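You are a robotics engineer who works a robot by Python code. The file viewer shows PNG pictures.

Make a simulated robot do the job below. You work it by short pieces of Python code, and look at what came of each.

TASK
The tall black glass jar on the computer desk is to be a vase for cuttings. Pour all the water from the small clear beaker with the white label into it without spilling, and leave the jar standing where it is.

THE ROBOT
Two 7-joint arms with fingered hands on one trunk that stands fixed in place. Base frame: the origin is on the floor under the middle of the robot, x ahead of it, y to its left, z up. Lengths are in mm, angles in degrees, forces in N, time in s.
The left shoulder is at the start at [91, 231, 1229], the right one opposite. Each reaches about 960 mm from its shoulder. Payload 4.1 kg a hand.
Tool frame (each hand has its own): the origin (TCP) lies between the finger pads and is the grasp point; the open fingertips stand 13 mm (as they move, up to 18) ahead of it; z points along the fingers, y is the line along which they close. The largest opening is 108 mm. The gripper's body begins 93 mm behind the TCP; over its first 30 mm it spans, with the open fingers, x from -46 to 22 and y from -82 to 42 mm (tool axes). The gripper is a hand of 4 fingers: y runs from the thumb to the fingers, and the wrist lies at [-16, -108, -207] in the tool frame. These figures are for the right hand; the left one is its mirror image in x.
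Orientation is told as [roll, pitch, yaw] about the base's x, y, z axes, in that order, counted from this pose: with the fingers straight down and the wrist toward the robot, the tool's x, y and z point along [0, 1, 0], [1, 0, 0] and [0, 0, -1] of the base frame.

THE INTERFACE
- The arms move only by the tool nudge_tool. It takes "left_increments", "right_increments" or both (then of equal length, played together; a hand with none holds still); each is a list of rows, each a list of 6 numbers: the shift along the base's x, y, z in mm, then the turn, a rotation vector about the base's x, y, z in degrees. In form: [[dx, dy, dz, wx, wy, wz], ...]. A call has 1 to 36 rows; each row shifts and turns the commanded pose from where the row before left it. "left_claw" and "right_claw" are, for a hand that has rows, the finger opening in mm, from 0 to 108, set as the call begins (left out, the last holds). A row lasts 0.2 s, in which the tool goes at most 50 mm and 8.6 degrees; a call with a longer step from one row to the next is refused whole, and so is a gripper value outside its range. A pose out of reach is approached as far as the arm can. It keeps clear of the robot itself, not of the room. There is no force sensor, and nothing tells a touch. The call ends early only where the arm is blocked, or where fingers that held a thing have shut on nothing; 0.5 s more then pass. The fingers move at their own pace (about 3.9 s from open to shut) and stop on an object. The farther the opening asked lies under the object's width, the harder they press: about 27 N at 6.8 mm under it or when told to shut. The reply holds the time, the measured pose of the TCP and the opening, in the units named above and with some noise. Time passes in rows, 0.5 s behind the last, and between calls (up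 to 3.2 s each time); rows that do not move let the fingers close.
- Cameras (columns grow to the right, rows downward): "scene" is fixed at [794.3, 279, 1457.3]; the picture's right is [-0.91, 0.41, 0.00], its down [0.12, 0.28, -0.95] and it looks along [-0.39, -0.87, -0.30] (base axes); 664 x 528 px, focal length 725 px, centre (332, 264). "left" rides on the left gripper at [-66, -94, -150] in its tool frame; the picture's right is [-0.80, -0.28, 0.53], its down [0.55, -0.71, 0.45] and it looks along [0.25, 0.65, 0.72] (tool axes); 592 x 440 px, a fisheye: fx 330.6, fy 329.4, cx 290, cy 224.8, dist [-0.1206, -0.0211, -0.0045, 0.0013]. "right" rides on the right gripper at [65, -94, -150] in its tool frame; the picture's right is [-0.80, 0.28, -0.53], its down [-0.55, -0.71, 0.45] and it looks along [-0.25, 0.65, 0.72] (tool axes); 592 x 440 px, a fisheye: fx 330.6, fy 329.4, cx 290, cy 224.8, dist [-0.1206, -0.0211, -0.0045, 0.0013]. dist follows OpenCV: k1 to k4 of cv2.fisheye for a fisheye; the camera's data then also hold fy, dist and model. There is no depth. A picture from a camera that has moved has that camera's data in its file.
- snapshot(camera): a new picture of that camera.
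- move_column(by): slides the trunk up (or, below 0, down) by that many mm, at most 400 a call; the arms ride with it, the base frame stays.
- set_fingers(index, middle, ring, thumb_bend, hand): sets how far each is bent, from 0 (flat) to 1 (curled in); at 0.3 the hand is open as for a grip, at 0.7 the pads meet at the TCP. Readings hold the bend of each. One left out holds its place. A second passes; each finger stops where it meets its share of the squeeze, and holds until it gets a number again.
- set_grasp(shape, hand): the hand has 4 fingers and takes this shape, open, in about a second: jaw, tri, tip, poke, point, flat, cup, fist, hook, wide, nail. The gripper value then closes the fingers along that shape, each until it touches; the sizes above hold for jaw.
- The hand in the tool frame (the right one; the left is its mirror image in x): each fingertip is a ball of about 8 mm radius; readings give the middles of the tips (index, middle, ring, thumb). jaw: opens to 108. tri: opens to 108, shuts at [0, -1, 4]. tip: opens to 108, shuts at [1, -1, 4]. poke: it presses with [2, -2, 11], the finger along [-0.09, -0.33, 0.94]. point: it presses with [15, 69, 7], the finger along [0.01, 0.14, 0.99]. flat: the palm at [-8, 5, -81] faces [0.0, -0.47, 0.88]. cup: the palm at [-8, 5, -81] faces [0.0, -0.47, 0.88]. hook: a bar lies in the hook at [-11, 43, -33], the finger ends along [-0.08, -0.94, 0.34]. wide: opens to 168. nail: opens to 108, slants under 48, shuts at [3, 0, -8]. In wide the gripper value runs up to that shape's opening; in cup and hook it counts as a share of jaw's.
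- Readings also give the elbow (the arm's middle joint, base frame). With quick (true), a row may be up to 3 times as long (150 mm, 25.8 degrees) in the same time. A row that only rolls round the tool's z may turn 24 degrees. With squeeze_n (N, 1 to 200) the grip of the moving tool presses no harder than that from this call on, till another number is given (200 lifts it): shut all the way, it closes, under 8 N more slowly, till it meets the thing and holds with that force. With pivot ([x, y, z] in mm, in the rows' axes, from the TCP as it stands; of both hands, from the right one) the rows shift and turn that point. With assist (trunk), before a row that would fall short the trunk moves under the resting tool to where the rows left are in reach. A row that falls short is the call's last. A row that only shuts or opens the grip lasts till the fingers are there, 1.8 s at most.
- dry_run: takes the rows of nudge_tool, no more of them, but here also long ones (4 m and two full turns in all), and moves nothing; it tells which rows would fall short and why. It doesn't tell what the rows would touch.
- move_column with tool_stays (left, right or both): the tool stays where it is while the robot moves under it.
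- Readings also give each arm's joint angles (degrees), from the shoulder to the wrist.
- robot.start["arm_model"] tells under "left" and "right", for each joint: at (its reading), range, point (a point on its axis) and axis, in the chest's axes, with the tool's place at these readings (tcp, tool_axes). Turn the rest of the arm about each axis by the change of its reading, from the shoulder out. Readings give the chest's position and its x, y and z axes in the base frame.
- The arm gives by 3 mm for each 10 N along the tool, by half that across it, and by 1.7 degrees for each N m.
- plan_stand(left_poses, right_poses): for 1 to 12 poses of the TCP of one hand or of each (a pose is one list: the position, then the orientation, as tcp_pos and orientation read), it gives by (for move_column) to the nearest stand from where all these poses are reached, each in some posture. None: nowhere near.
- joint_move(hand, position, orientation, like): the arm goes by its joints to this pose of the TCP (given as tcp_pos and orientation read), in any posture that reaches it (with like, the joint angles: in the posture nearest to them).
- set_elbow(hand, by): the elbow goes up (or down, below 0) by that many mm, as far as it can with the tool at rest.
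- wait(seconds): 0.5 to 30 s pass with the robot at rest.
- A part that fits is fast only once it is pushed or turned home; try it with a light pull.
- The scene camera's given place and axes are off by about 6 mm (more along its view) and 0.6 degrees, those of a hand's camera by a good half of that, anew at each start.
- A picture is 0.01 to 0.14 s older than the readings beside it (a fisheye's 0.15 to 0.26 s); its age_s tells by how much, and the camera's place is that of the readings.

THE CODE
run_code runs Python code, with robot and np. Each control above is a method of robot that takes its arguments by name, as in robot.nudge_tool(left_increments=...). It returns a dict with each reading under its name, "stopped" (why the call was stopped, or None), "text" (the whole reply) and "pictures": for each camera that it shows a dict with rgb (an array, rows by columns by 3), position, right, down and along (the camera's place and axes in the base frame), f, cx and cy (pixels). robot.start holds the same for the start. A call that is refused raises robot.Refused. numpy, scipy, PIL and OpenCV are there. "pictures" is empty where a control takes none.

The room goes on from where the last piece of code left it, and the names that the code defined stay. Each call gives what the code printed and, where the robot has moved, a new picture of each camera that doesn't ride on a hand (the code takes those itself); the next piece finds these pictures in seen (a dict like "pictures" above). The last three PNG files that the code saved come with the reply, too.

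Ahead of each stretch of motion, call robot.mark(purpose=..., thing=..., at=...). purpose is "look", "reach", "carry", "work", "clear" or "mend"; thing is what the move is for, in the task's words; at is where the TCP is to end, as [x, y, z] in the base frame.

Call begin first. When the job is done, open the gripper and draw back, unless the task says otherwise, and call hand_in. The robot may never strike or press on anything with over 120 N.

Request:
begin()

```text
The code runs in /workdir/runs/start0.
t: 0.0
left_tcp_pos: [566.2, -44.5, 1210.9]
left_orientation: [0.1, 0.1, 0.1]
left_width: 108.0
left_shape: jaw
left_bend: [0.3, 0.3, 0.3, 0.3]
left_fingertips: [[-8.9, 61.1, 3.5], [9.7, 60.6, 4.6], [28.5, 61.4, -0.3], [7.0, -60.8, 2.3]]
left_joint angles: [103.6, 36.9, -59.5, 94.5, -107.1, 99.3, -103.9]
left_elbow: [447.2, 302.4, 1356.1]
right_tcp_pos: [227.0, -345.2, 1287.0]
right_orientation: [0.1, 0.1, 0.0]
right_width: 107.9
right_shape: jaw
right_bend: [0.3, 0.3, 0.3, 0.3]
right_fingertips: [[9.2, 60.5, 3.6], [-9.9, 62.2, 4.9], [-27.8, 62.4, -0.1], [-6.3, -60.7, 1.6]]
right_joint angles: [104.5, 135.1, -47.2, 133.4, -54.4, 92.4, -147.2]
right_elbow: [-66.3, -569.4, 1312.5]
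trunk travel left (down, up): [-710.0, 230.0]
chest position: [2.4, -1.3, 1202.2]
chest axes: [[1.0, -0.0004, -0.0025], [0.0004, 1.0, 0.0016], [0.0025, -0.0016, 1.0]]
at 0 s; pictures: scene
```

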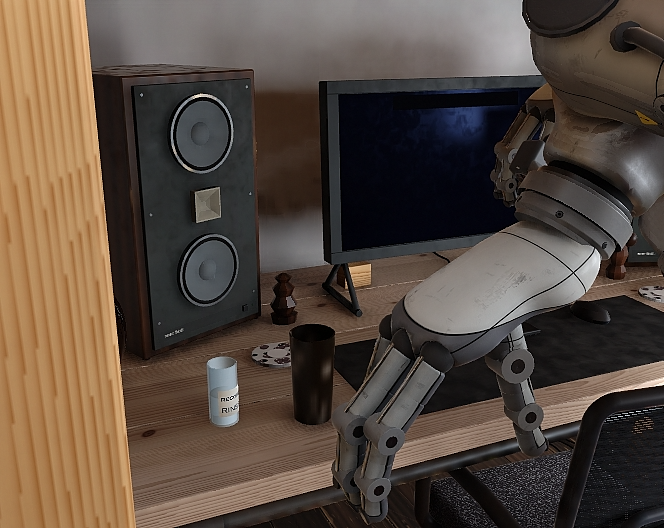

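```python
from PIL import Image
import cv2, json
print(robot.start.keys())
print(robot.start['arm_model'])
P={}
for c in ['scene','left','right']:
    r=robot.snapshot(camera=c)
    p=r['pictures'][c]; P[c]=p
    print(c,{k:v for k,v in p.items() if k!='rgb'})
    im=Image.fromarray(p['rgb']); im=im.resize((im.width*2,im.height*2),Image.LANCZOS); im.save(c+'.png')
```

```text
dict_keys(['stopped', 'text', 't', 'left_tcp_pos', 'left_orientation', 'left_width', 'left_shape', 'left_bend', 'left_fingertips', 'left_joint angles', 'left_elbow', 'right_tcp_pos', 'right_orientation', 'right_width', 'right_shape', 'right_bend', 'right_fingertips', 'right_joint angles', 'right_elbow', 'trunk travel left (down, up)', 'chest position', 'chest axes', 'pictures', 'arm_model'])
{'left': {'at': [103.6, 36.93, -59.46, 94.48, -107.14, 99.3, -103.86], 'range': [[-66.0, 170.0], [-23.0, 147.0], [-147.0, 147.0], [2.0, 144.0], [-164.0, 164.0], [-115.0, 115.0], [-172.0, 172.0]], 'point': [[67.0, 167.6, 0.2], [88.1, 233.3, 25.8], [193.1, 262.9, 61.8], [443.2, 302.4, 155.1], [481.9, 207.0, 194.7], [451.9, -23.6, 218.0], [485.1, -23.7, 174.2]], 'axis': [[0.0007, -0.9558, -0.2939], [-0.2375, -0.2857, 0.9284], [-0.9141, -0.2578, -0.3131], [0.3716, -0.2229, -0.9012], [-0.0907, 0.9574, -0.2742], [0.7734, 0.2412, 0.5863], [-0.6045, 0.002, 0.7966]], 'slides': [False, False, False, False, False, False, False], 'tcp': [560.8, -40.3, 11.5], 'tool_axes': [[-0.0001, 1.0, -0.0026], [1.0, 0.0001, 0.0034], [0.0034, -0.0026, -1.0]]}, 'right': {'at': [104.49, 135.05, -47.22, 133.42, -54.44, 92.39, -147.16], 'range': [[-66.0, 170.0], [-23.0, 147.0], [-147.0, 147.0], [2.0, 144.0], [-164.0, 164.0], [-115.0, 115.0], [-172.0, 172.0]], 'point': [[67.0, -163.7, 0.7], [88.0, -229.2, 26.9], [36.0, -330.1, 44.1], [-71.0,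 -568.4, 112.2], [-3.6, -532.9, 191.9], [112.5, -356.3, 291.9], [145.7, -356.3, 248.1]], 'axis': [[-0.0007, -0.9549, 0.2971], [0.2525, -0.2876, -0.9239], [-0.4528, -0.8789, 0.1499], [-0.7661, 0.4696, 0.4389], [0.6426, 0.5431, 0.5405], [-0.433, 0.8394, -0.3286], [0.6048, 0.0002, -0.7964]], 'slides': [False, False, False, False, False, False, False], 'tcp': [221.4, -340.1, 85.3], 'tool_axes': [[-0.0014, 1.0, -0.0008], [1.0, 0.0014, 0.0038], [0.0038, -0.0008, -1.0]]}}
scene {'position': array([ 794.3,  279. , 1457.3]), 'right': array([-0.9122,  0.4098,  0.    ]), 'down': array([ 0.1243,  0.2768, -0.9529]), 'along': array([-0.3905, -0.8692, -0.3034]), 'f': 725.3, 'cx': 332.0, 'cy': 264.0, 'age_s': 0.087}
left {'position': array([ 473.8, -108.9, 1363.3]), 'right': array([-0.2817, -0.7977, -0.5332]), 'down': array([-0.7064,  0.5485, -0.4474]), 'along': array([ 0.6494,  0.2507, -0.718 ]), 'f': 330.6, 'cx': 290.0, 'cy': 224.8, 'fy': 329.4, 'dist': array([-0.1206, -0.0211, -0.0045,  0.0013]), 'model': 'fisheye', 'age_s': 0.167}
right {'position': array([ 135.9, -279.8, 1435. ]), 'right': array([ 0.2843, -0.7982,  0.5312]), 'down': array([-0.7054, -0.5493, -0.4479]), 'along': array([ 0.6493, -0.2474, -0.7191]), 'f': 330.6, 'cx': 290.0, 'cy': 224.8, 'fy': 329.4, 'dist': array([-0.1206, -0.0211, -0.0045,  0.0013]), 'model': 'fisheye', 'age_s': 0.169}
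at 0 s; pictures: scene.png, left.png, right.png
```

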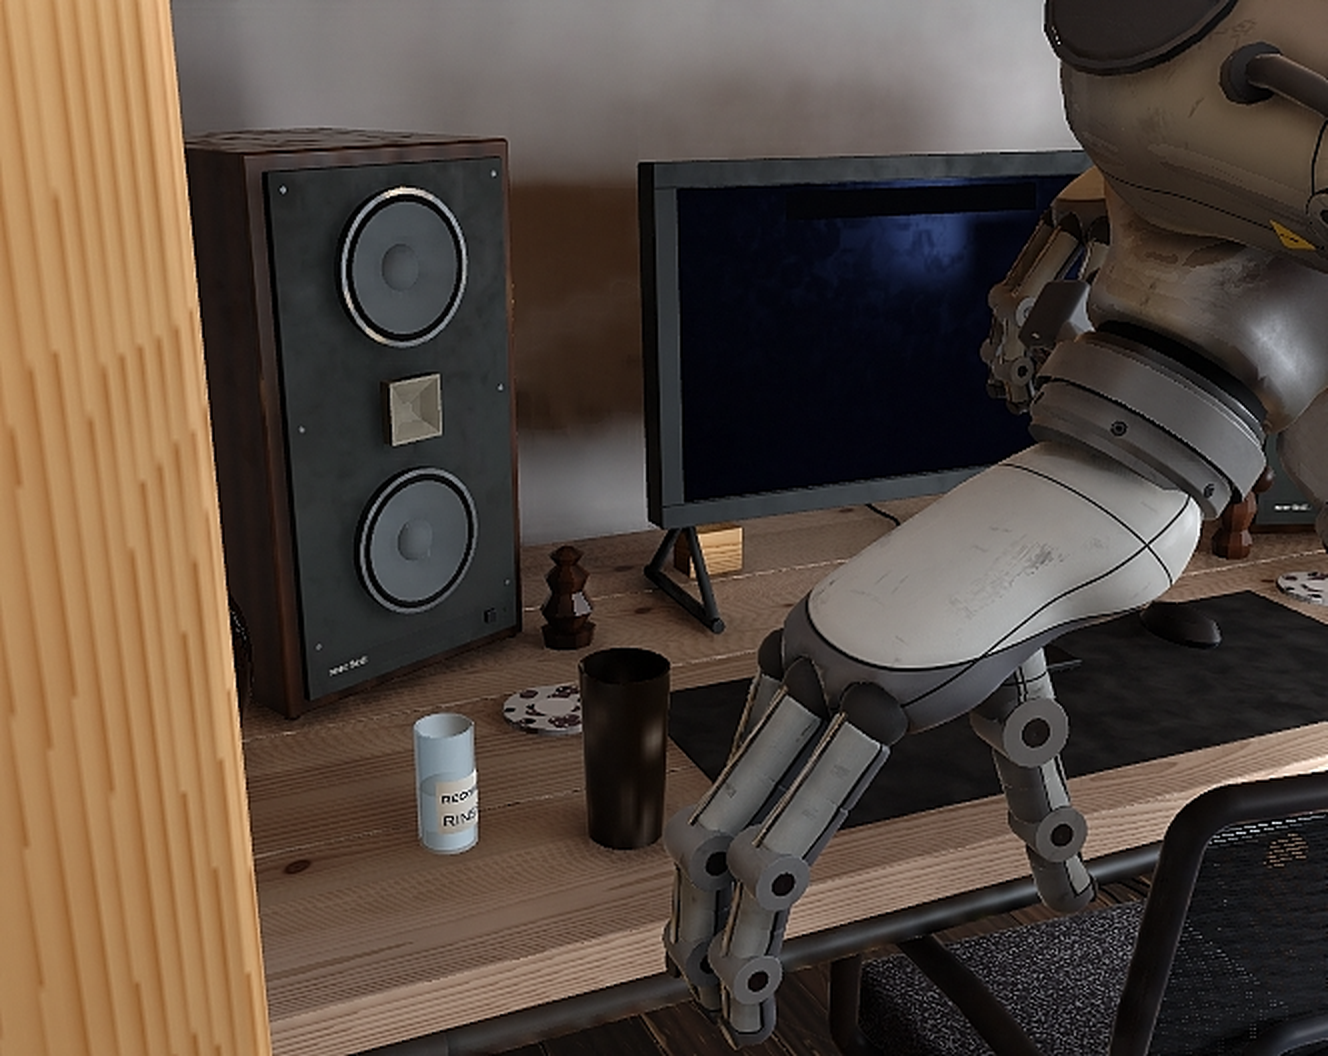

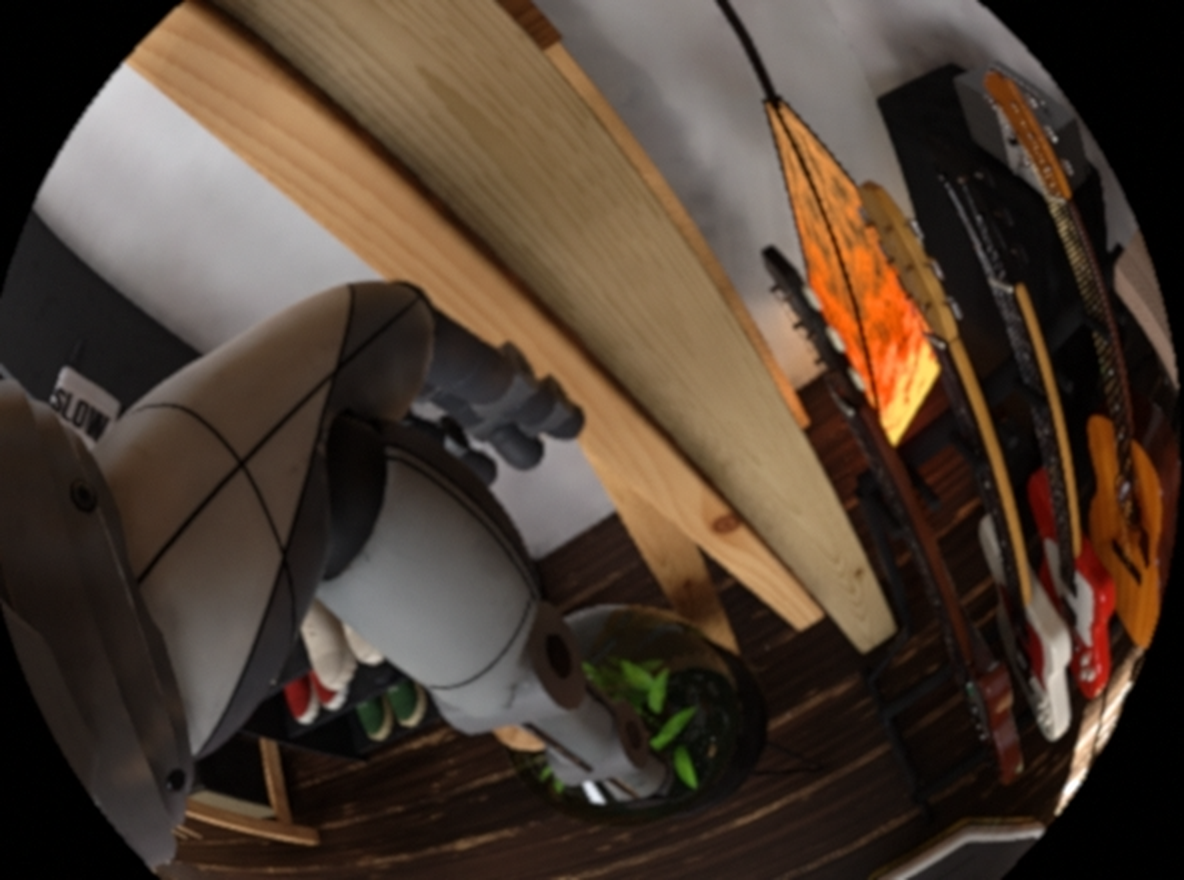

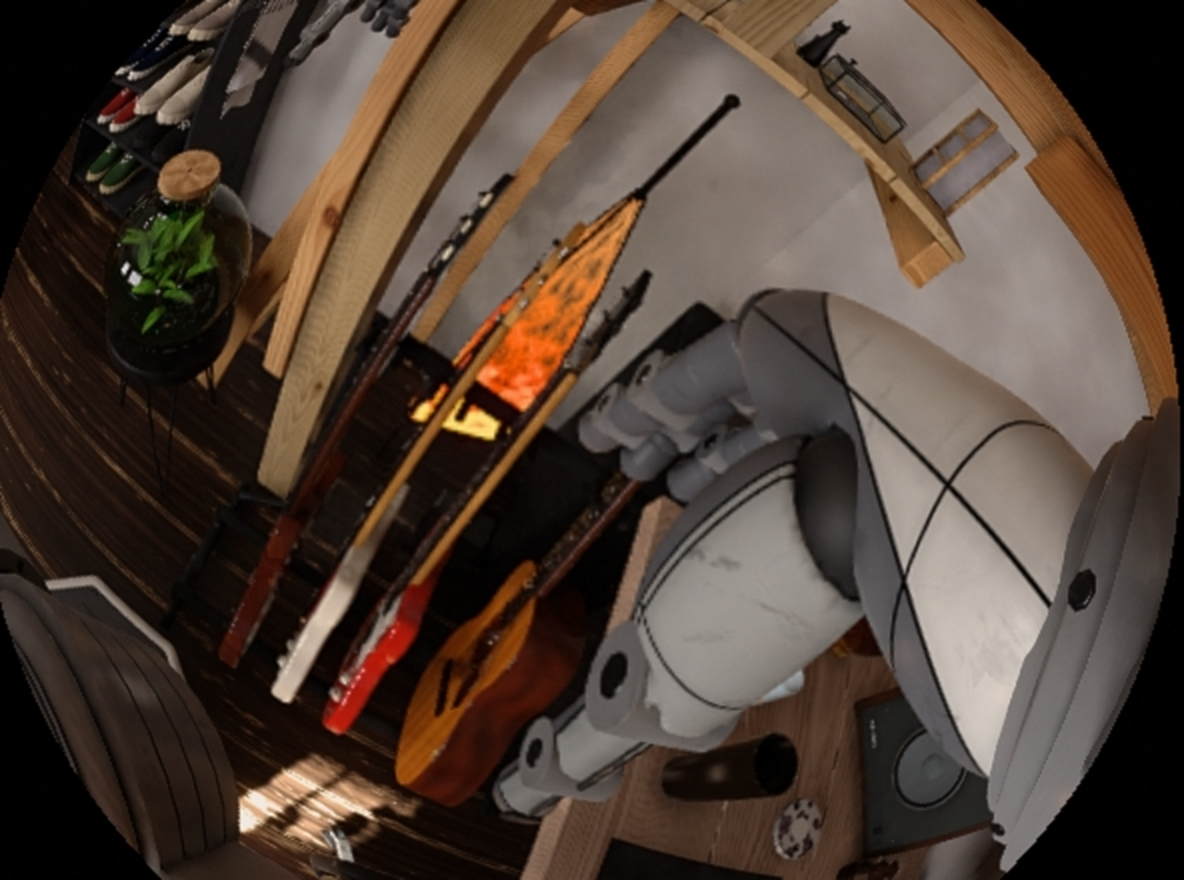

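```python
def ray(p,u,v):
    if p.get('model')=='fisheye':
        K=np.array([[p['f'],0,p['cx']],[0,p['fy'],p['cy']],[0,0,1]])
        xd=(u-p['cx'])/p['f']; yd=(v-p['cy'])/p['fy']; td=np.hypot(xd,yd); k=p['dist']
        t=td
        for i in range(50):
            f=t*(1+k[0]*t**2+k[1]*t**4+k[2]*t**6+k[3]*t**8)-td
            df=1+3*k[0]*t**2+5*k[1]*t**4+7*k[2]*t**6+9*k[3]*t**8
            t-=f/df
        s=np.sin(t)/max(td,1e-9)
        d=p['right']*xd*s+p['down']*yd*s+p['along']*np.cos(t)
    else:
        d=p['right']*(u-p['cx'])/p['f']+p['down']*(v-p['cy'])/p['f']+p['along']
    return np.array(p['position']),d/np.linalg.norm(d)
def proj(p,X):
    X=np.atleast_2d(X)-p['position']; x=X@p['right'];y=X@p['down'];z=X@p['along']
    if p.get('model')=='fisheye':
        r=np.hypot(x,y); t=np.arctan2(r,z);k=p['dist']; td=t*(1+k[0]*t**2+k[1]*t**4+k[2]*t**6+k[3]*t**8)
        return np.c_[p['cx']+p['f']*td*x/r,p['cy']+p['fy']*td*y/r]
    return np.c_[p['cx']+p['f']*x/z,p['cy']+p['f']*y/z]
def tri(*rs):
    A=np.zeros((3,3));b=np.zeros(3)
    for o,d in rs:
        M=np.eye(3)-np.outer(d,d);A+=M;b+=M@o
    X=np.linalg.solve(A,b)
    return X.round(1),[round(np.linalg.norm(np.cross(X-o,d)),1) for o,d in rs]
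def onz(r,z):
    o,d=r; return (o+d*(z-o[2])/d[2]).round(1)
def crop(p,box,s,name,gamma=1.0,over=None):
    a=p['rgb'] if isinstance(p,dict) else p
    a=(255*(a/255.)**gamma).astype(np.uint8)
    im=Image.fromarray(a).crop(box); im=im.resize((im.width*s,im.height*s),Image.BICUBIC)
    a=np.array(im)
    if over is not None:
        for pts in over:
            for q in pts:
                cv2.circle(a,(int((q[0]+.5-box[0])*s),int((q[1]+.5-box[1])*s)),1,(255,0,0),-1)
    Image.fromarray(a).save(name)
crop(P['scene'],(190,300,360,440),7,'a.png',0.7)
crop(P['right'],(300,320,440,440),8,'b.png',0.6)
print(tri(ray(P['scene'],312.5,332),ray(P['right'],388,381.5)))
print(tri(ray(P['scene'],274,354),ray(P['right'],398.5,414.5)))
```

```text
(array([ 349.7, -787.5,  963.5]), [np.float64(3.5), np.float64(3.5)])
(array([  326.4, -1051.7,   803.3]), [np.float64(7.4), np.float64(7.4)])
at 0 s; pictures: a.png, b.png
```

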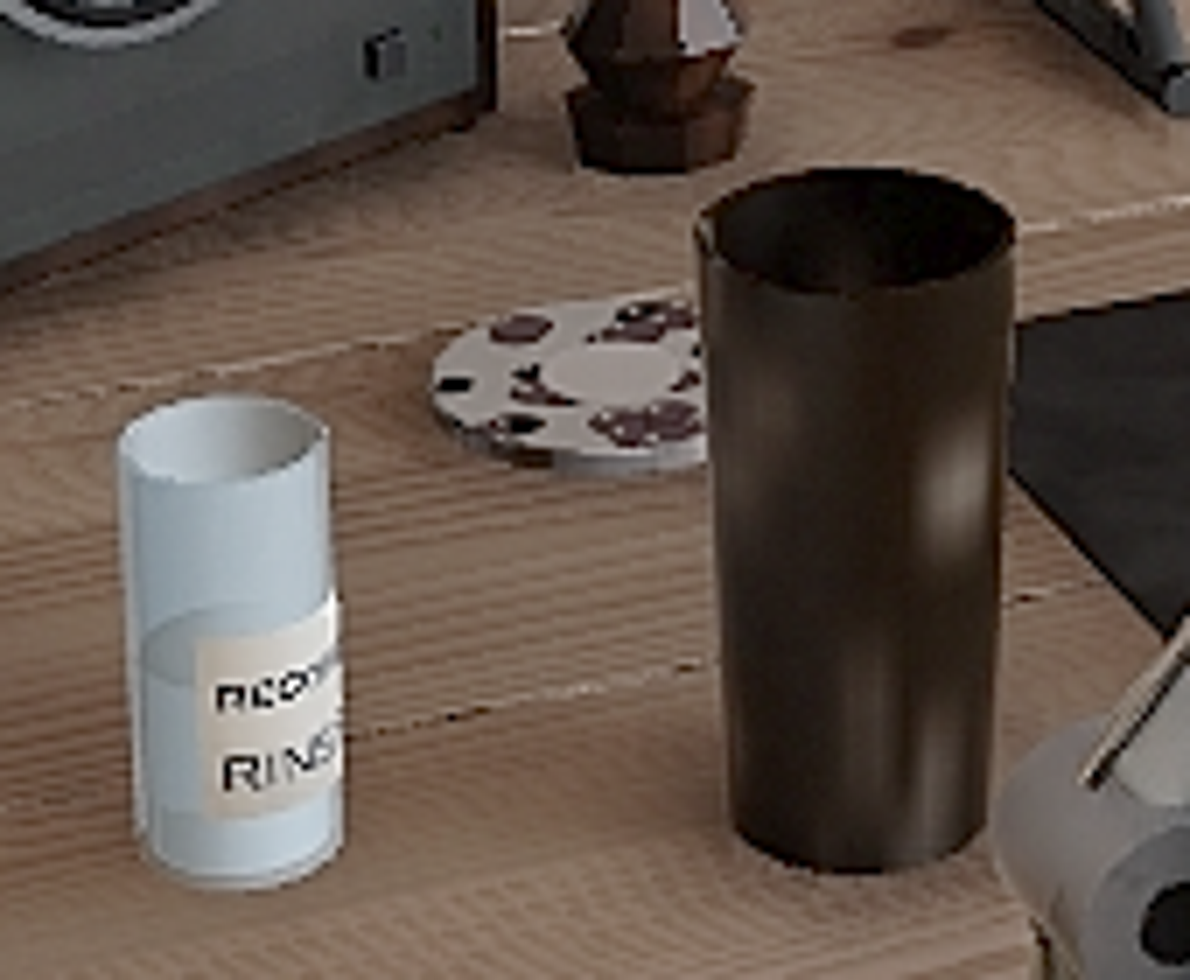

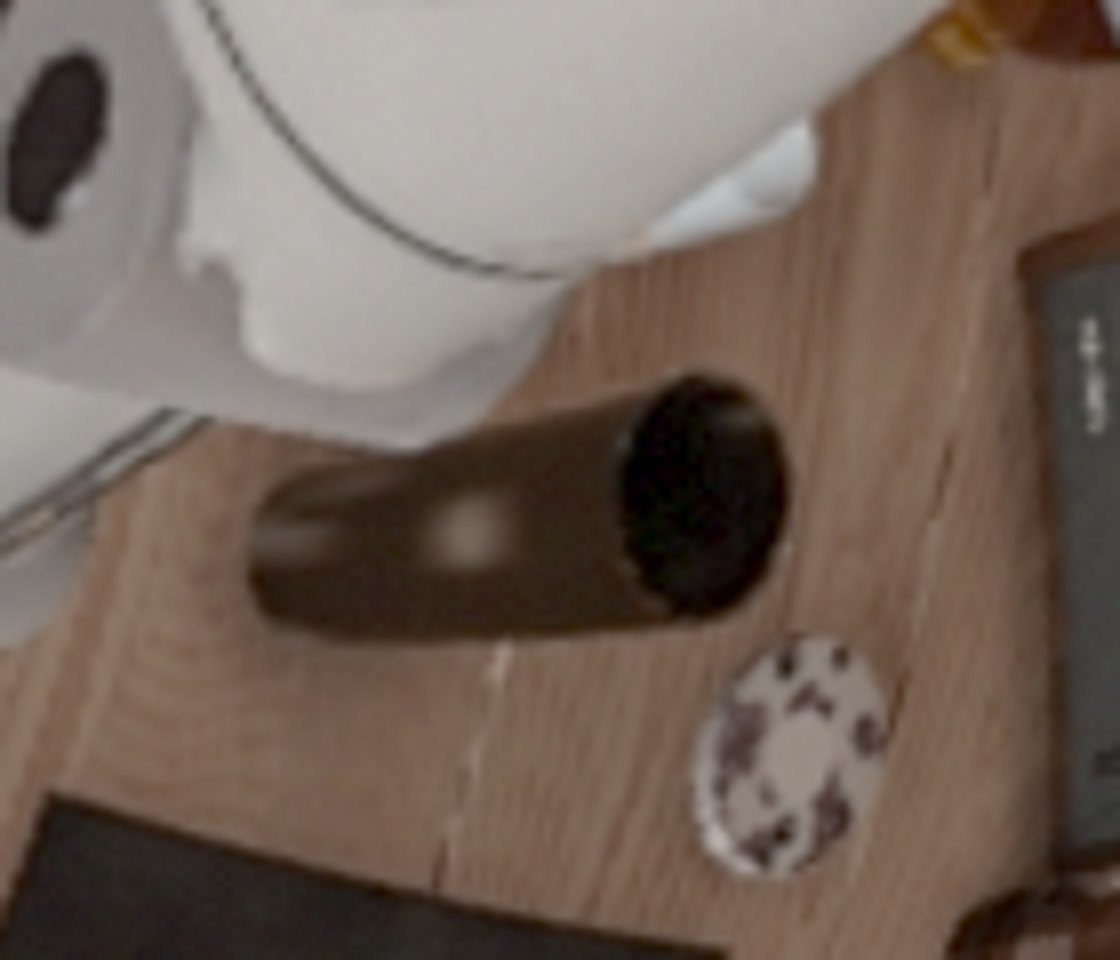

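```python
S=P['scene'];R0=P['right']
print('jar rim',tri(ray(S,311.9,332.6),ray(R0,387.75,381.4)))
print('coaster',tri(ray(S,276.9,352.6),ray(R0,399.3,413.3)))
print('jar bot',tri(ray(S,312.4,415.9),ray(R0,338.3,388.3)))
print('beaker rim',tri(ray(S,221.5,362.1),ray(R0,395.5,337)))
print('logo',tri(ray(S,174,332.5),ray(R0,436,366.5)))
for z in [800,810,820]:
    print(z,'beaker',onz(ray(S,223.9,419.5),z),'jar',onz(ray(S,312.4,415.9),z),'edge',onz(ray(S,134,485),z),onz(ray(S,330,440),z),onz(ray(S,660,363),z), 'edge R',onz(ray(R0,281,420),z),onz(ray(R0,330,251),z))
    print(' speaker',onz(ray(S,148,359),z),onz(ray(S,260,318),z))
def circ(c,r,n=60):
    a=np.linspace(0,2*np.pi,n,endpoint=False); return np.c_[c[0]+r*np.cos(a),c[1]+r*np.sin(a),np.full(n,c[2])]
X=np.array([349.7,-787.5,963.5]);print('jar d',(X-S['position'])@S['along']*45.7/725.3)
X=onz(ray(S,223.9,419.5),810);print('beaker d',(X-S['position'])@S['along']*29.4/725.3)
o,d=ray(S,221.5,362.1); t=np.linalg.norm((X-o)[:2])/np.linalg.norm(d[:2]); print(o+t*d)
crop(S,(330,330,664,528),4,'a.png',0.6)
crop(R0,(0,0,592,440),2,'b.png',0.55)
crop(P['left'],(0,0,592,440),2,'c.png',0.55)
```

```text
jar rim (array([ 350.4, -788.2,  962.1]), [np.float64(3.7), np.float64(3.7)])
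coaster (array([  326.3, -1037.4,   814.5]), [np.float64(5.1), np.float64(5.1)])
jar bot (array([ 350.6, -783.9,  801.2]), [np.float64(6.0), np.float64(6.0)])
beaker rim (array([ 499.1, -837.4,  913.3]), [np.float64(4.2), np.float64(4.2)])
logo (array([  516.7, -1146. ,   850.2]), [np.float64(5.7), np.float64(5.7)])
800 beaker [ 499.3 -848.6  800. ] jar [ 350.2 -795.6  800. ] edge [ 679.6 -713.7  800. ] [ 354.4 -708.4  800. ] [-397.7 -700.7  800. ] edge R [ 214.9 -649.5  800. ] [ 713.1 -637.7  800. ]
 speaker [  575.1 -1159.1   800. ] [  283.9 -1282.4   800. ]
810 beaker [ 503.7 -831.4  810. ] jar [ 357.  -779.3  810. ] edge [ 681.4 -698.6  810. ] [ 361.1 -693.4  810. ] [-379.5 -685.8  810. ] edge R [ 213.6 -643.6  810. ] [ 704.  -632.1  810. ]
 speaker [  578.4 -1137.3   810. ] [  291.6 -1258.7   810. ]
820 beaker [ 508.2 -814.3  820. ] jar [ 363.7 -762.9  820. ] edge [ 683.1 -683.5  820. ] [ 367.8 -678.4  820. ] [-361.4 -670.9  820. ] edge R [ 212.4 -637.8  820. ] [ 694.9 -626.4  820. ]
 speaker [  581.8 -1115.4   820. ] [  299.4 -1234.9   820. ]
jar d 78.7880488266924
beaker d 51.6832705363298
[ 502.89133313 -831.18805113  920.59776394]
at 0 s; pictures: a.png, b.png, c.png
```

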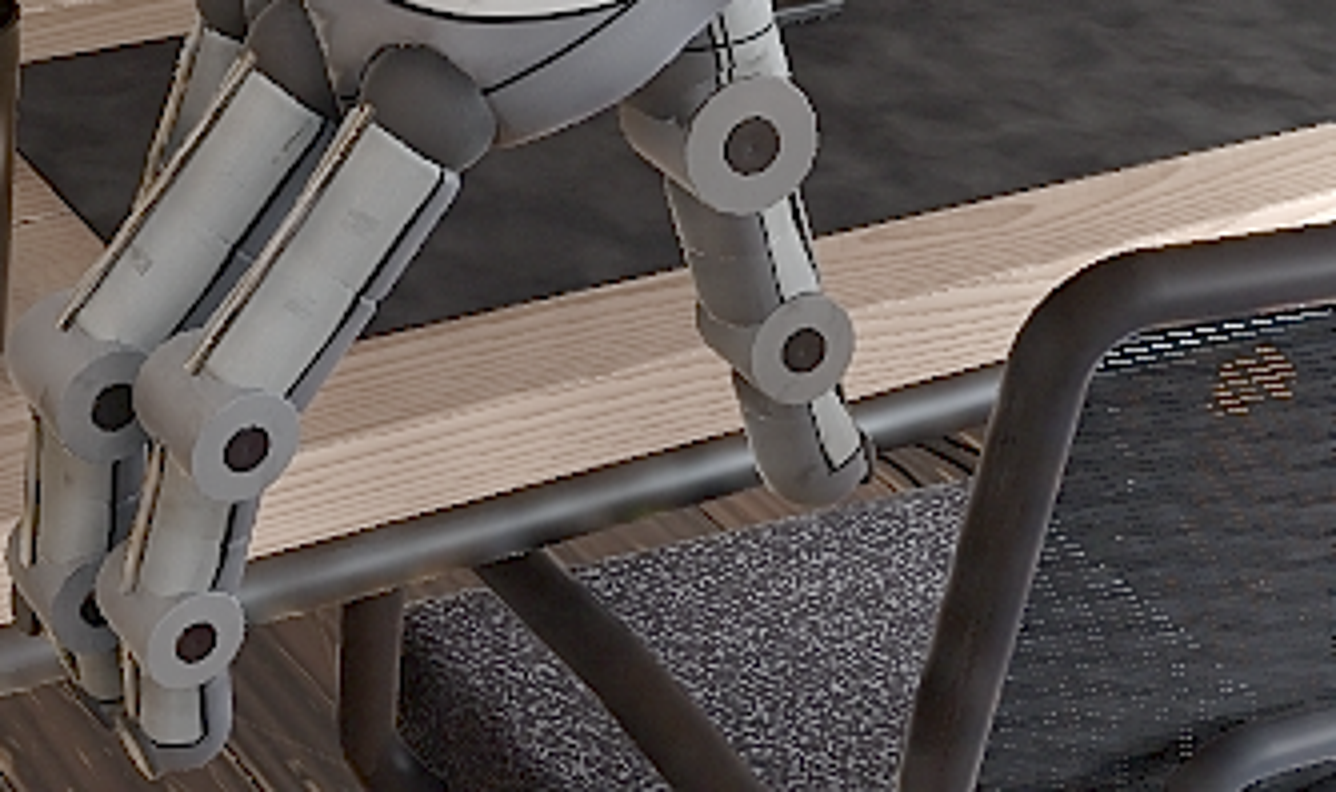

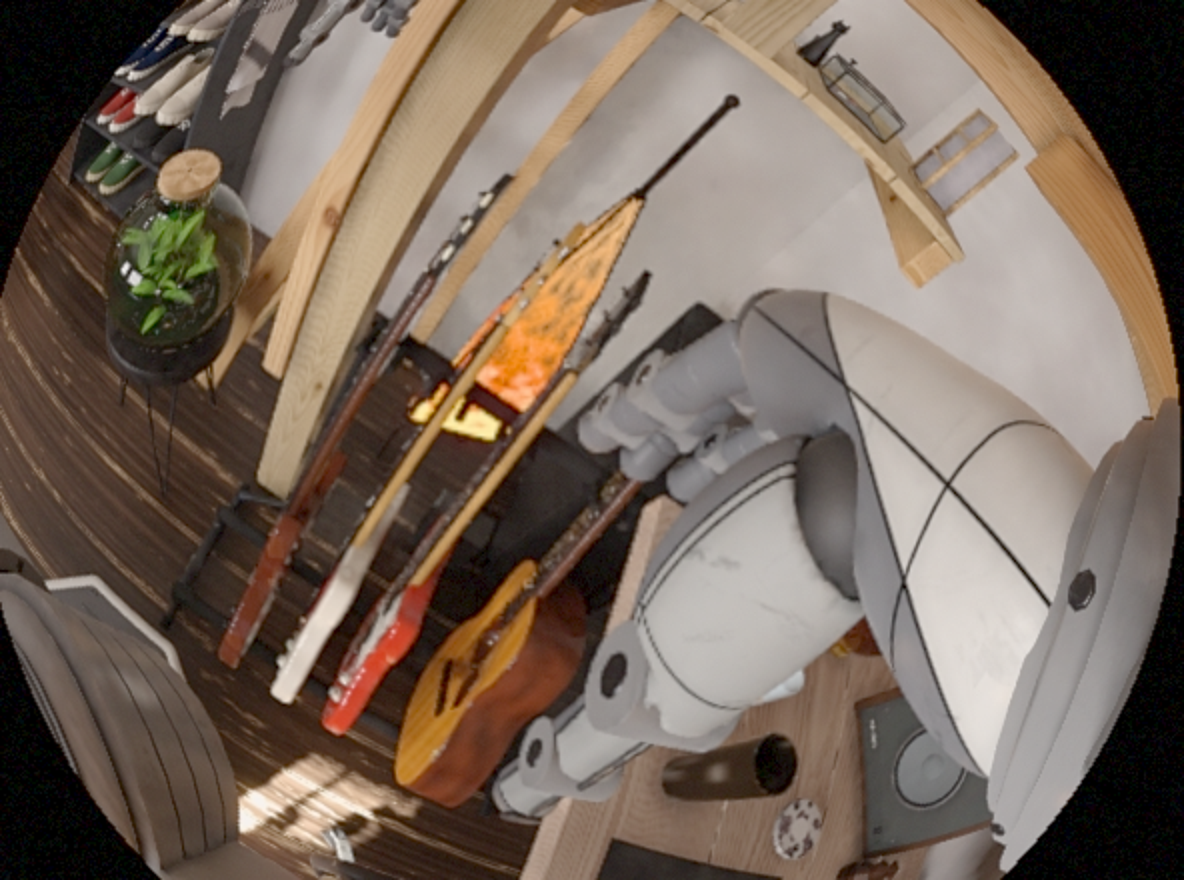

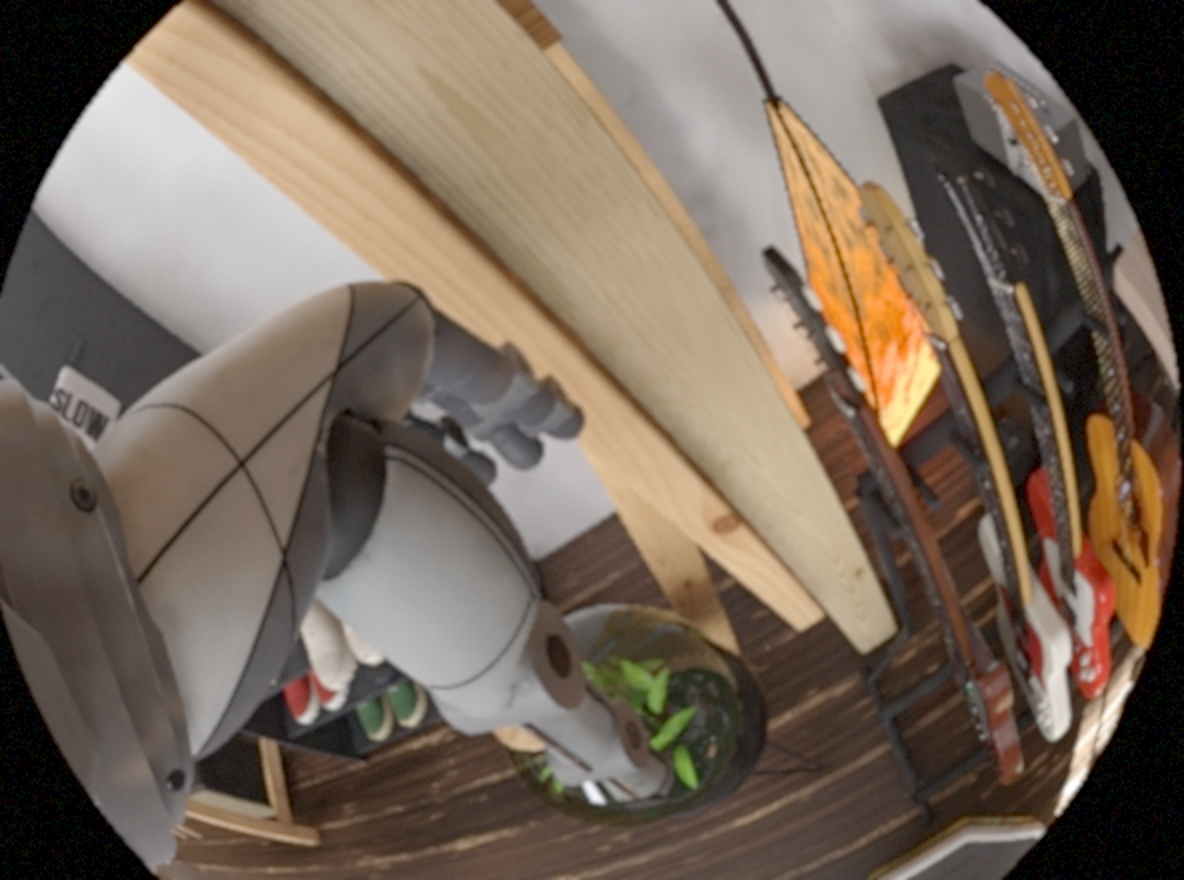

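```python
from scipy.spatial.transform import Rotation as Rot, Slerp
B0=np.array([[0,1,0],[1,0,0],[0,0,-1.]]).T
def ori2R(o): return Rot.from_euler('xyz',o,degrees=True).as_matrix()@B0
def R2ori(R): return Rot.from_matrix(R@B0.T).as_euler('xyz',degrees=True)
def dirv(a): return np.array([np.cos(np.radians(a)),np.sin(np.radians(a)),0])
UP=np.array([0,0,1.])
def sideR(psi,pitch=0):
    h=dirv(psi);t=np.radians(pitch)
    z=h*np.cos(t)-UP*np.sin(t);x=UP*np.cos(t)+h*np.sin(t)
    return np.c_[x,np.cross(z,x),z]
def rv(Ra,Rb): return Rot.from_matrix(Rb@Ra.T).as_rotvec(degrees=True)
def rows_from(poses):
    return [[float(v) for v in np.r_[b[0]-a[0],rv(a[1],b[1])]] for a,b in zip(poses[:-1],poses[1:])]
st=robot.start
p0=np.array(st['right_tcp_pos']);Rs=ori2R(st['right_orientation'])
for psi,pit in [(-70,0),(-70,8),(-75,8)]:
    Rg=sideR(psi,pit)
    poses=[(p0,Rs),(np.array([500,-700,930.]),Rg),(np.array([500,-838,872.]),Rg)]
    print(psi,pit,R2ori(Rg).round(1),np.linalg.norm(rv(Rs,Rg)))
    r=robot.dry_run(right_increments=rows_from(poses)); print(r['text']); print({k:v for k,v in r.items() if k!='text'})
L0=P['left']
print('ac guitar head',tri(ray(L0,557,126),ray(R0,330,232)))
print('ac guitar body',tri(ray(L0,567,283),ray(R0,231,347)))
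print('red head',tri(ray(L0,497,38),ray(R0,323,137)))
```

```text
-70 0 [  90.    0. -160.] 165.95169845823486
right hand would fall short: row 1, 2 (row 1: joint 2, 4 at its end (1 is at the shoulder); short by 487.0 mm and 141.0 degrees; another posture of the arm reaches the last pose; with assist the robot looks for a place from which the rows are in reach)
right fingertips at the last pose, as now bent (base frame): [[443.0, -860.0, 881.0], [442.0, -861.0, 862.0], [441.0, -857.0, 844.0], [557.0, -817.0, 864.0]]
{'stopped': None, 'right hand would fall short': 'row 1, 2 (row 1: joint 2, 4 at its end (1 is at the shoulder); short by 487.0 mm and 141.0 degrees; another posture of the arm reaches the last pose; with assist the robot looks for a place from which the rows are in reach)', 'right fingertips at the last pose, as now bent (base frame)': [[443.0, -860.0, 881.0], [442.0, -861.0, 862.0], [441.0, -857.0, 844.0], [557.0, -817.0, 864.0]], 'pictures': {}}
-70 8 [  82.   -0. -160.] 164.99262445994233
right hand would fall short: row 1, 2 (row 1: joint 2, 4 at its end (1 is at the shoulder); short by 485.0 mm and 140.0 degrees; another posture of the arm reaches the last pose; with assist the robot looks for a place from which the rows are in reach)
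right fingertips at the last pose, as now bent (base frame): [[444.0, -862.0, 880.0], [442.0, -859.0, 861.0], [440.0, -853.0, 844.0], [557.0, -816.0, 864.0]]
{'stopped': None, 'right hand would fall short': 'row 1, 2 (row 1: joint 2, 4 at its end (1 is at the shoulder); short by 485.0 mm and 140.0 degrees; another posture of the arm reaches the last pose; with assist the robot looks for a place from which the rows are in reach)', 'right fingertips at the last pose, as now bent (base frame)': [[444.0, -862.0, 880.0], [442.0, -859.0, 861.0], [440.0, -853.0, 844.0], [557.0, -816.0, 864.0]], 'pictures': {}}
-75 8 [  82.    0. -165.] 168.7500196053512
right hand would fall short: row 1, 2 (row 1: joint 2, 4 at its end (1 is at the shoulder); short by 487.0 mm and 144.0 degrees; another posture of the arm reaches the last pose; with assist the robot looks for a place from which the rows are in reach)
right fingertips at the last pose, as now bent (base frame): [[442.0, -857.0, 880.0], [440.0, -854.0, 861.0], [438.0, -848.0, 844.0], [559.0, -821.0, 864.0]]
{'stopped': None, 'right hand would fall short': 'row 1, 2 (row 1: joint 2, 4 at its end (1 is at the shoulder); short by 487.0 mm and 144.0 degrees; another posture of the arm reaches the last pose; with assist the robot looks for a place from which the rows are in reach)', 'right fingertips at the last pose, as now bent (base frame)': [[442.0, -857.0, 880.0], [440.0, -854.0, 861.0], [438.0, -848.0, 844.0], [559.0, -821.0, 864.0]], 'pictures': {}}
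ac guitar head (array([ 709.7, -587.6,  871.4]), [np.float64(5.6), np.float64(5.6)])
ac guitar body (array([ 473.1, -616.5,  318.8]), [np.float64(13.6), np.float64(13.6)])
red head (array([ 722.1, -402.4, 1114.2]), [np.float64(35.8), np.float64(35.8)])
at 0 s; pictures: scene
```

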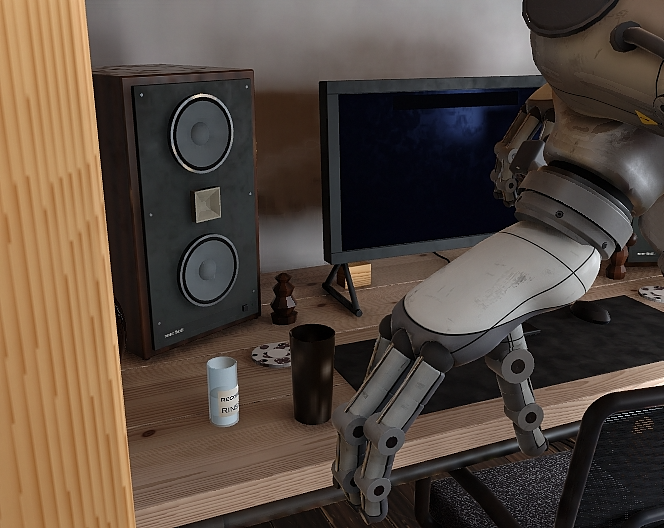

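```python
crop(L0,(360,10,592,400),4,'a.png',0.55)
crop(R0,(100,60,380,420),4,'b.png',0.55)
```

```text
at 0 s; pictures: a.png, b.png
```

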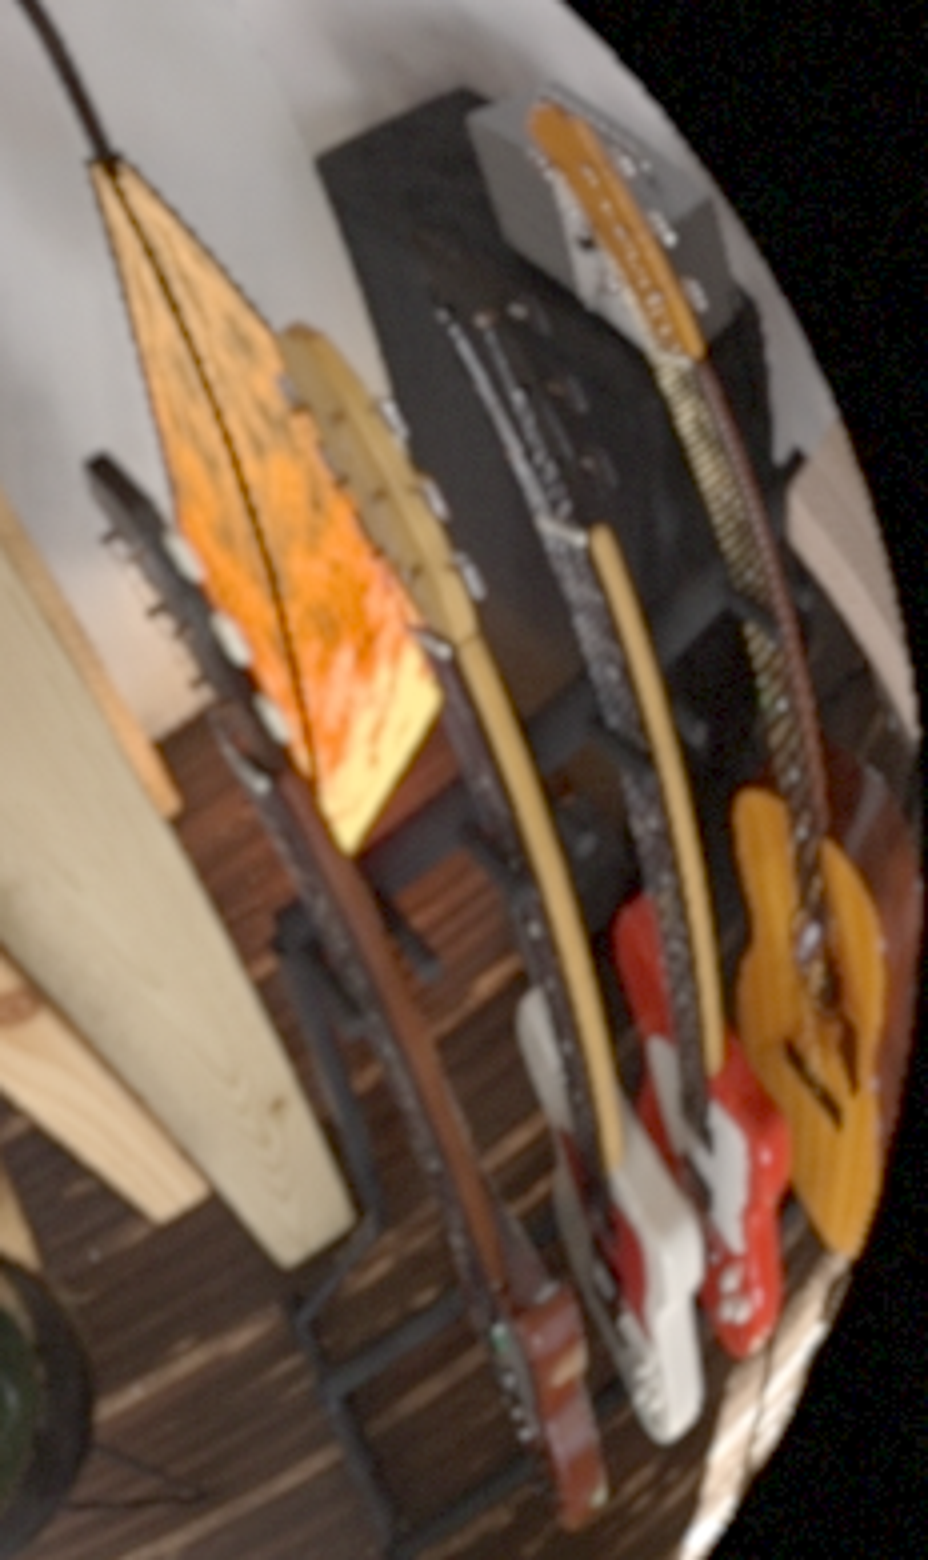

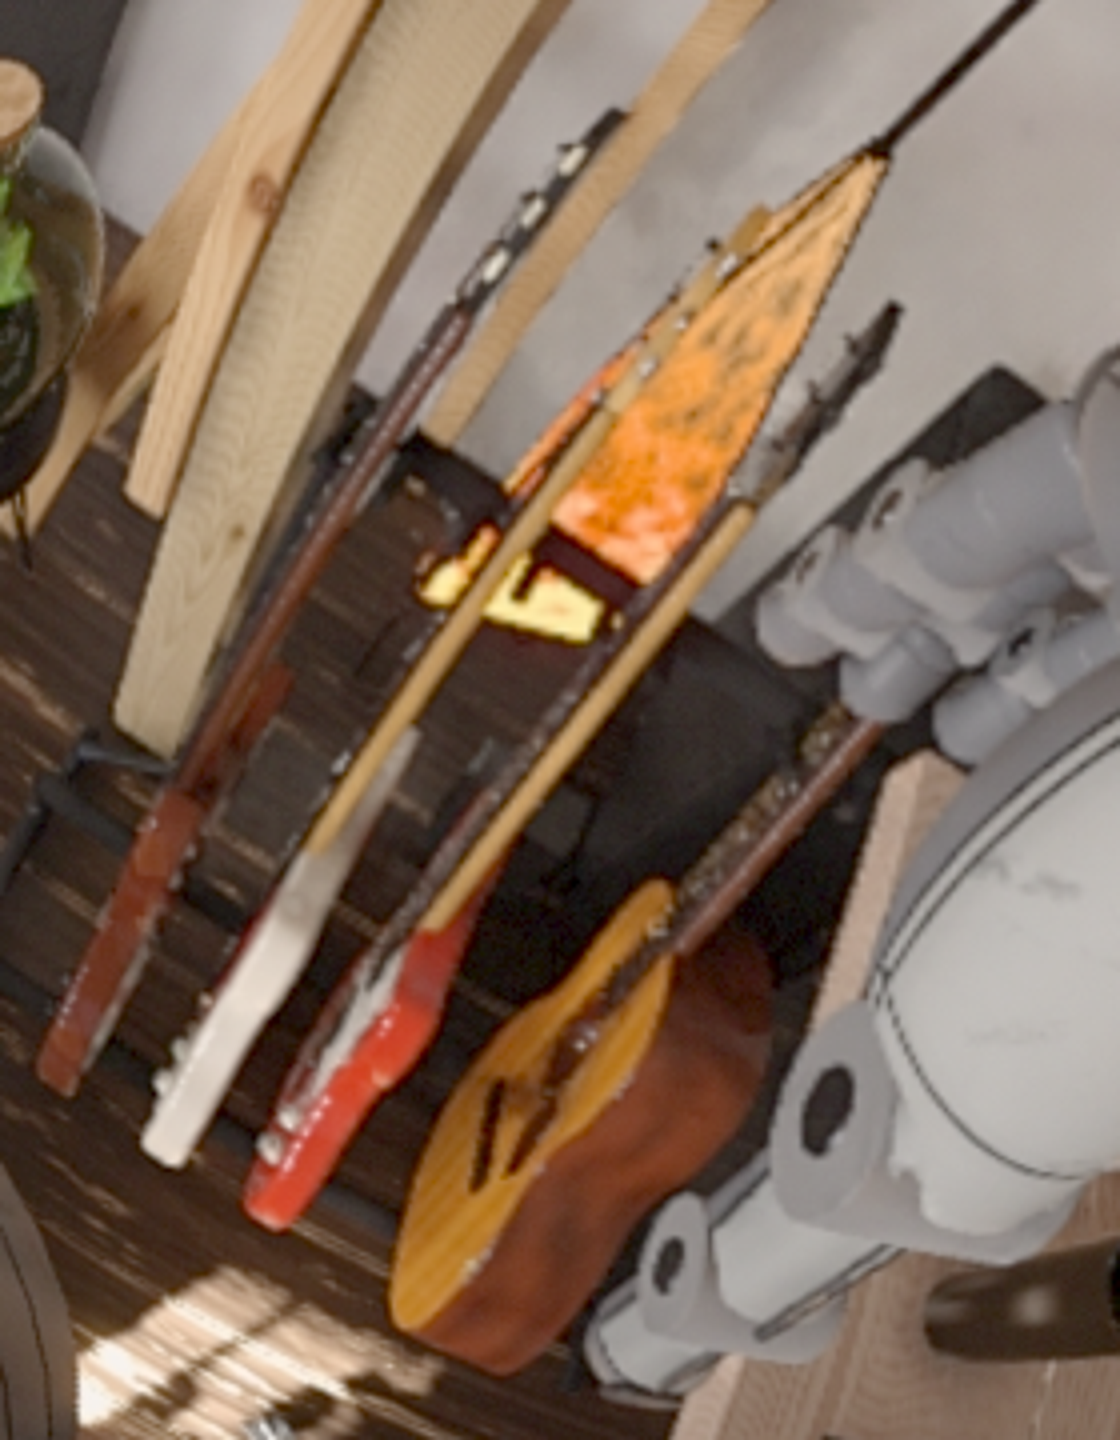

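```python
def l4(u,v): return ray(L0,360+u/4-.5,10+v/4-.5)
def r4(u,v): return ray(R0,100+u/4-.5,60+v/4-.5)
for n,a,b in [('g1 tip',(100,462),(615,115)),('g2 tip',(300,328),(762,213)),('g3 tip',(480,310),(893,308)),('g3 nut',(598,530),(740,512)),('g3 heel',(715,1070),(430,925)),('g2 heel',(612,1170),(318,850)),('ac heel',(820,835),(682,948)),('ac bridge',(838,1120),(480,1188)),('desk corner',(790,510),(905,765)),('post foot',(290,1268),(120,720))]:
    print(n,tri(l4(*a),r4(*b)))
# acoustic neck plane from right cam
o,d1=r4(682,948);_,d2=r4(870,725);n=np.cross(d1,d2)
for a in [(545,105),(705,360),(780,580)]:
    oo,d=l4(*a);t=((o-oo)@n)/(d@n);print('ac neck',(oo+t*d).round())
AM=st['arm_model']['right']
def fk(q,chest=None,axes=None,full=False):
    chest=np.array(st['chest position']) if chest is None else np.array(chest)
    C=np.array(st['chest axes'] if axes is None else axes).T
    R=np.eye(3);t=np.zeros(3);pts=[];axs=[]
    for i in range(7):
        a=np.array(AM['axis'][i]);p=np.array(AM['point'][i])
        pts.append(C@(R@p+t)+chest);axs.append(C@R@a)
        Ri=Rot.from_rotvec(a/np.linalg.norm(a)*np.radians(q[i]-AM['at'][i])).as_matrix()
        t=R@(p-Ri@p)+t;R=R@Ri
    pos=C@(R@np.array(AM['tcp'])+t)+chest;Rt=C@R@np.array(AM['tool_axes']).T
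    return (pos,Rt,np.array(pts),np.array(axs)) if full else (pos,Rt)
print(fk(AM['at']))
from scipy.optimize import least_squares
lo,hi=np.array(AM['range']).T
def ik(p,R,q0,chest=None,w=0.02):
    def f(q):
        pp,RR=fk(q,chest);return np.r_[pp-p,3*rv(RR,R),w*(q-q0)]
    s=least_squares(f,np.clip(q0,lo+1,hi-1),bounds=(lo,hi));return s.x,np.linalg.norm(s.fun[:6])
rng=np.random.default_rng(0)
Rg=sideR(-68,6);pg=np.array([500,-838,872.])
for i in range(25):
    q,e=ik(pg,Rg,rng.uniform(lo,hi))
    if e<1: print(q.round(),fk(q,full=True)[2][3].round())
```

```text
g1 tip (array([ 895.9, -201.8,  967.6]), [np.float64(4.4), np.float64(4.4)])
g2 tip (array([ 886.2, -323.7,  976.9]), [np.float64(5.4), np.float64(5.4)])
g3 tip (array([ 842. , -416.7,  987.9]), [np.float64(11.9), np.float64(11.9)])
g3 nut (array([ 791.9, -438.3,  830.2]), [np.float64(7.0), np.float64(7.0)])
g3 heel (array([ 580.9, -440.2,  441.5]), [np.float64(1.8), np.float64(1.8)])
g2 heel (array([ 585.4, -324.5,  432.2]), [np.float64(2.3), np.float64(2.3)])
ac heel (array([ 629.5, -612.4,  546.4]), [np.float64(1.8), np.float64(1.8)])
ac bridge (array([ 433.8, -614.9,  285.8]), [np.float64(2.5), np.float64(2.5)])
desk corner (array([ 739.1, -646.6,  768.5]), [np.float64(5.6), np.float64(5.6)])
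post foot (array([787. , -48.1, -34.7]), [np.float64(0.0), np.float64(0.0)])
ac neck [ 919. -610. 1005.]
ac neck [ 799. -597.  884.]
ac neck [ 726. -602.  749.]
(array([ 223.87721, -341.62504, 1286.40234]), array([[-1.00200000e-03,  1.00001006e+00,  1.29968000e-03],
       [ 1.00000184e+00,  9.93920000e-04,  7.98480000e-04],
       [ 8.03500000e-04,  1.30224000e-03, -1.00001078e+00]]))
[ 25.  59. -28.  60. 164.  97.  11.] [ 226. -549. 1033.]
[  48.   13.  107.   53. -164.  -38. -155.] [ 364. -319.  958.]
[  37.   15.   79.   47. -129.  -49. -168.] [ 320. -344.  924.]
[ 70.  31. 147.  47. -45.  47.  41.] [ 427. -381. 1106.]
[ 59.  16. 107.  61.  18.  34.  11.] [ 412. -319. 1024.]
[  19.   43.  -12.   48.  -37.  -87. -164.] [ 218. -486.  946.]
[  27.   61.  -61.   58.    6.  -97. -144.] [ 228. -549. 1036.]
[  57.   15.  125.   60.  164.  -34. -137.] [ 398. -313.  999.]
[ 17.  43.   8.  66. 133.  89.  -7.] [ 206. -496.  950.]
[  67.   22.  144.   67.  128.  -37. -115.] [ 428. -332. 1062.]
[  24.   58.  -50.   56.   -2.  -96. -149.] [ 221. -541. 1015.]
[  69.   54. -147.   44. -112.   74.   46.] [ 376. -482. 1149.]
[ 21.  26.  35.  69. 108.  72. -18.] [ 238. -415.  903.]
[52. 13. 93. 66. 44. 35. -5.] [ 387. -309.  982.]
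[ 70.  31. 146.  47. -44.  46.  41.] [ 428. -380. 1105.]
at 0 s; pictures: none, as the robot has not moved
```

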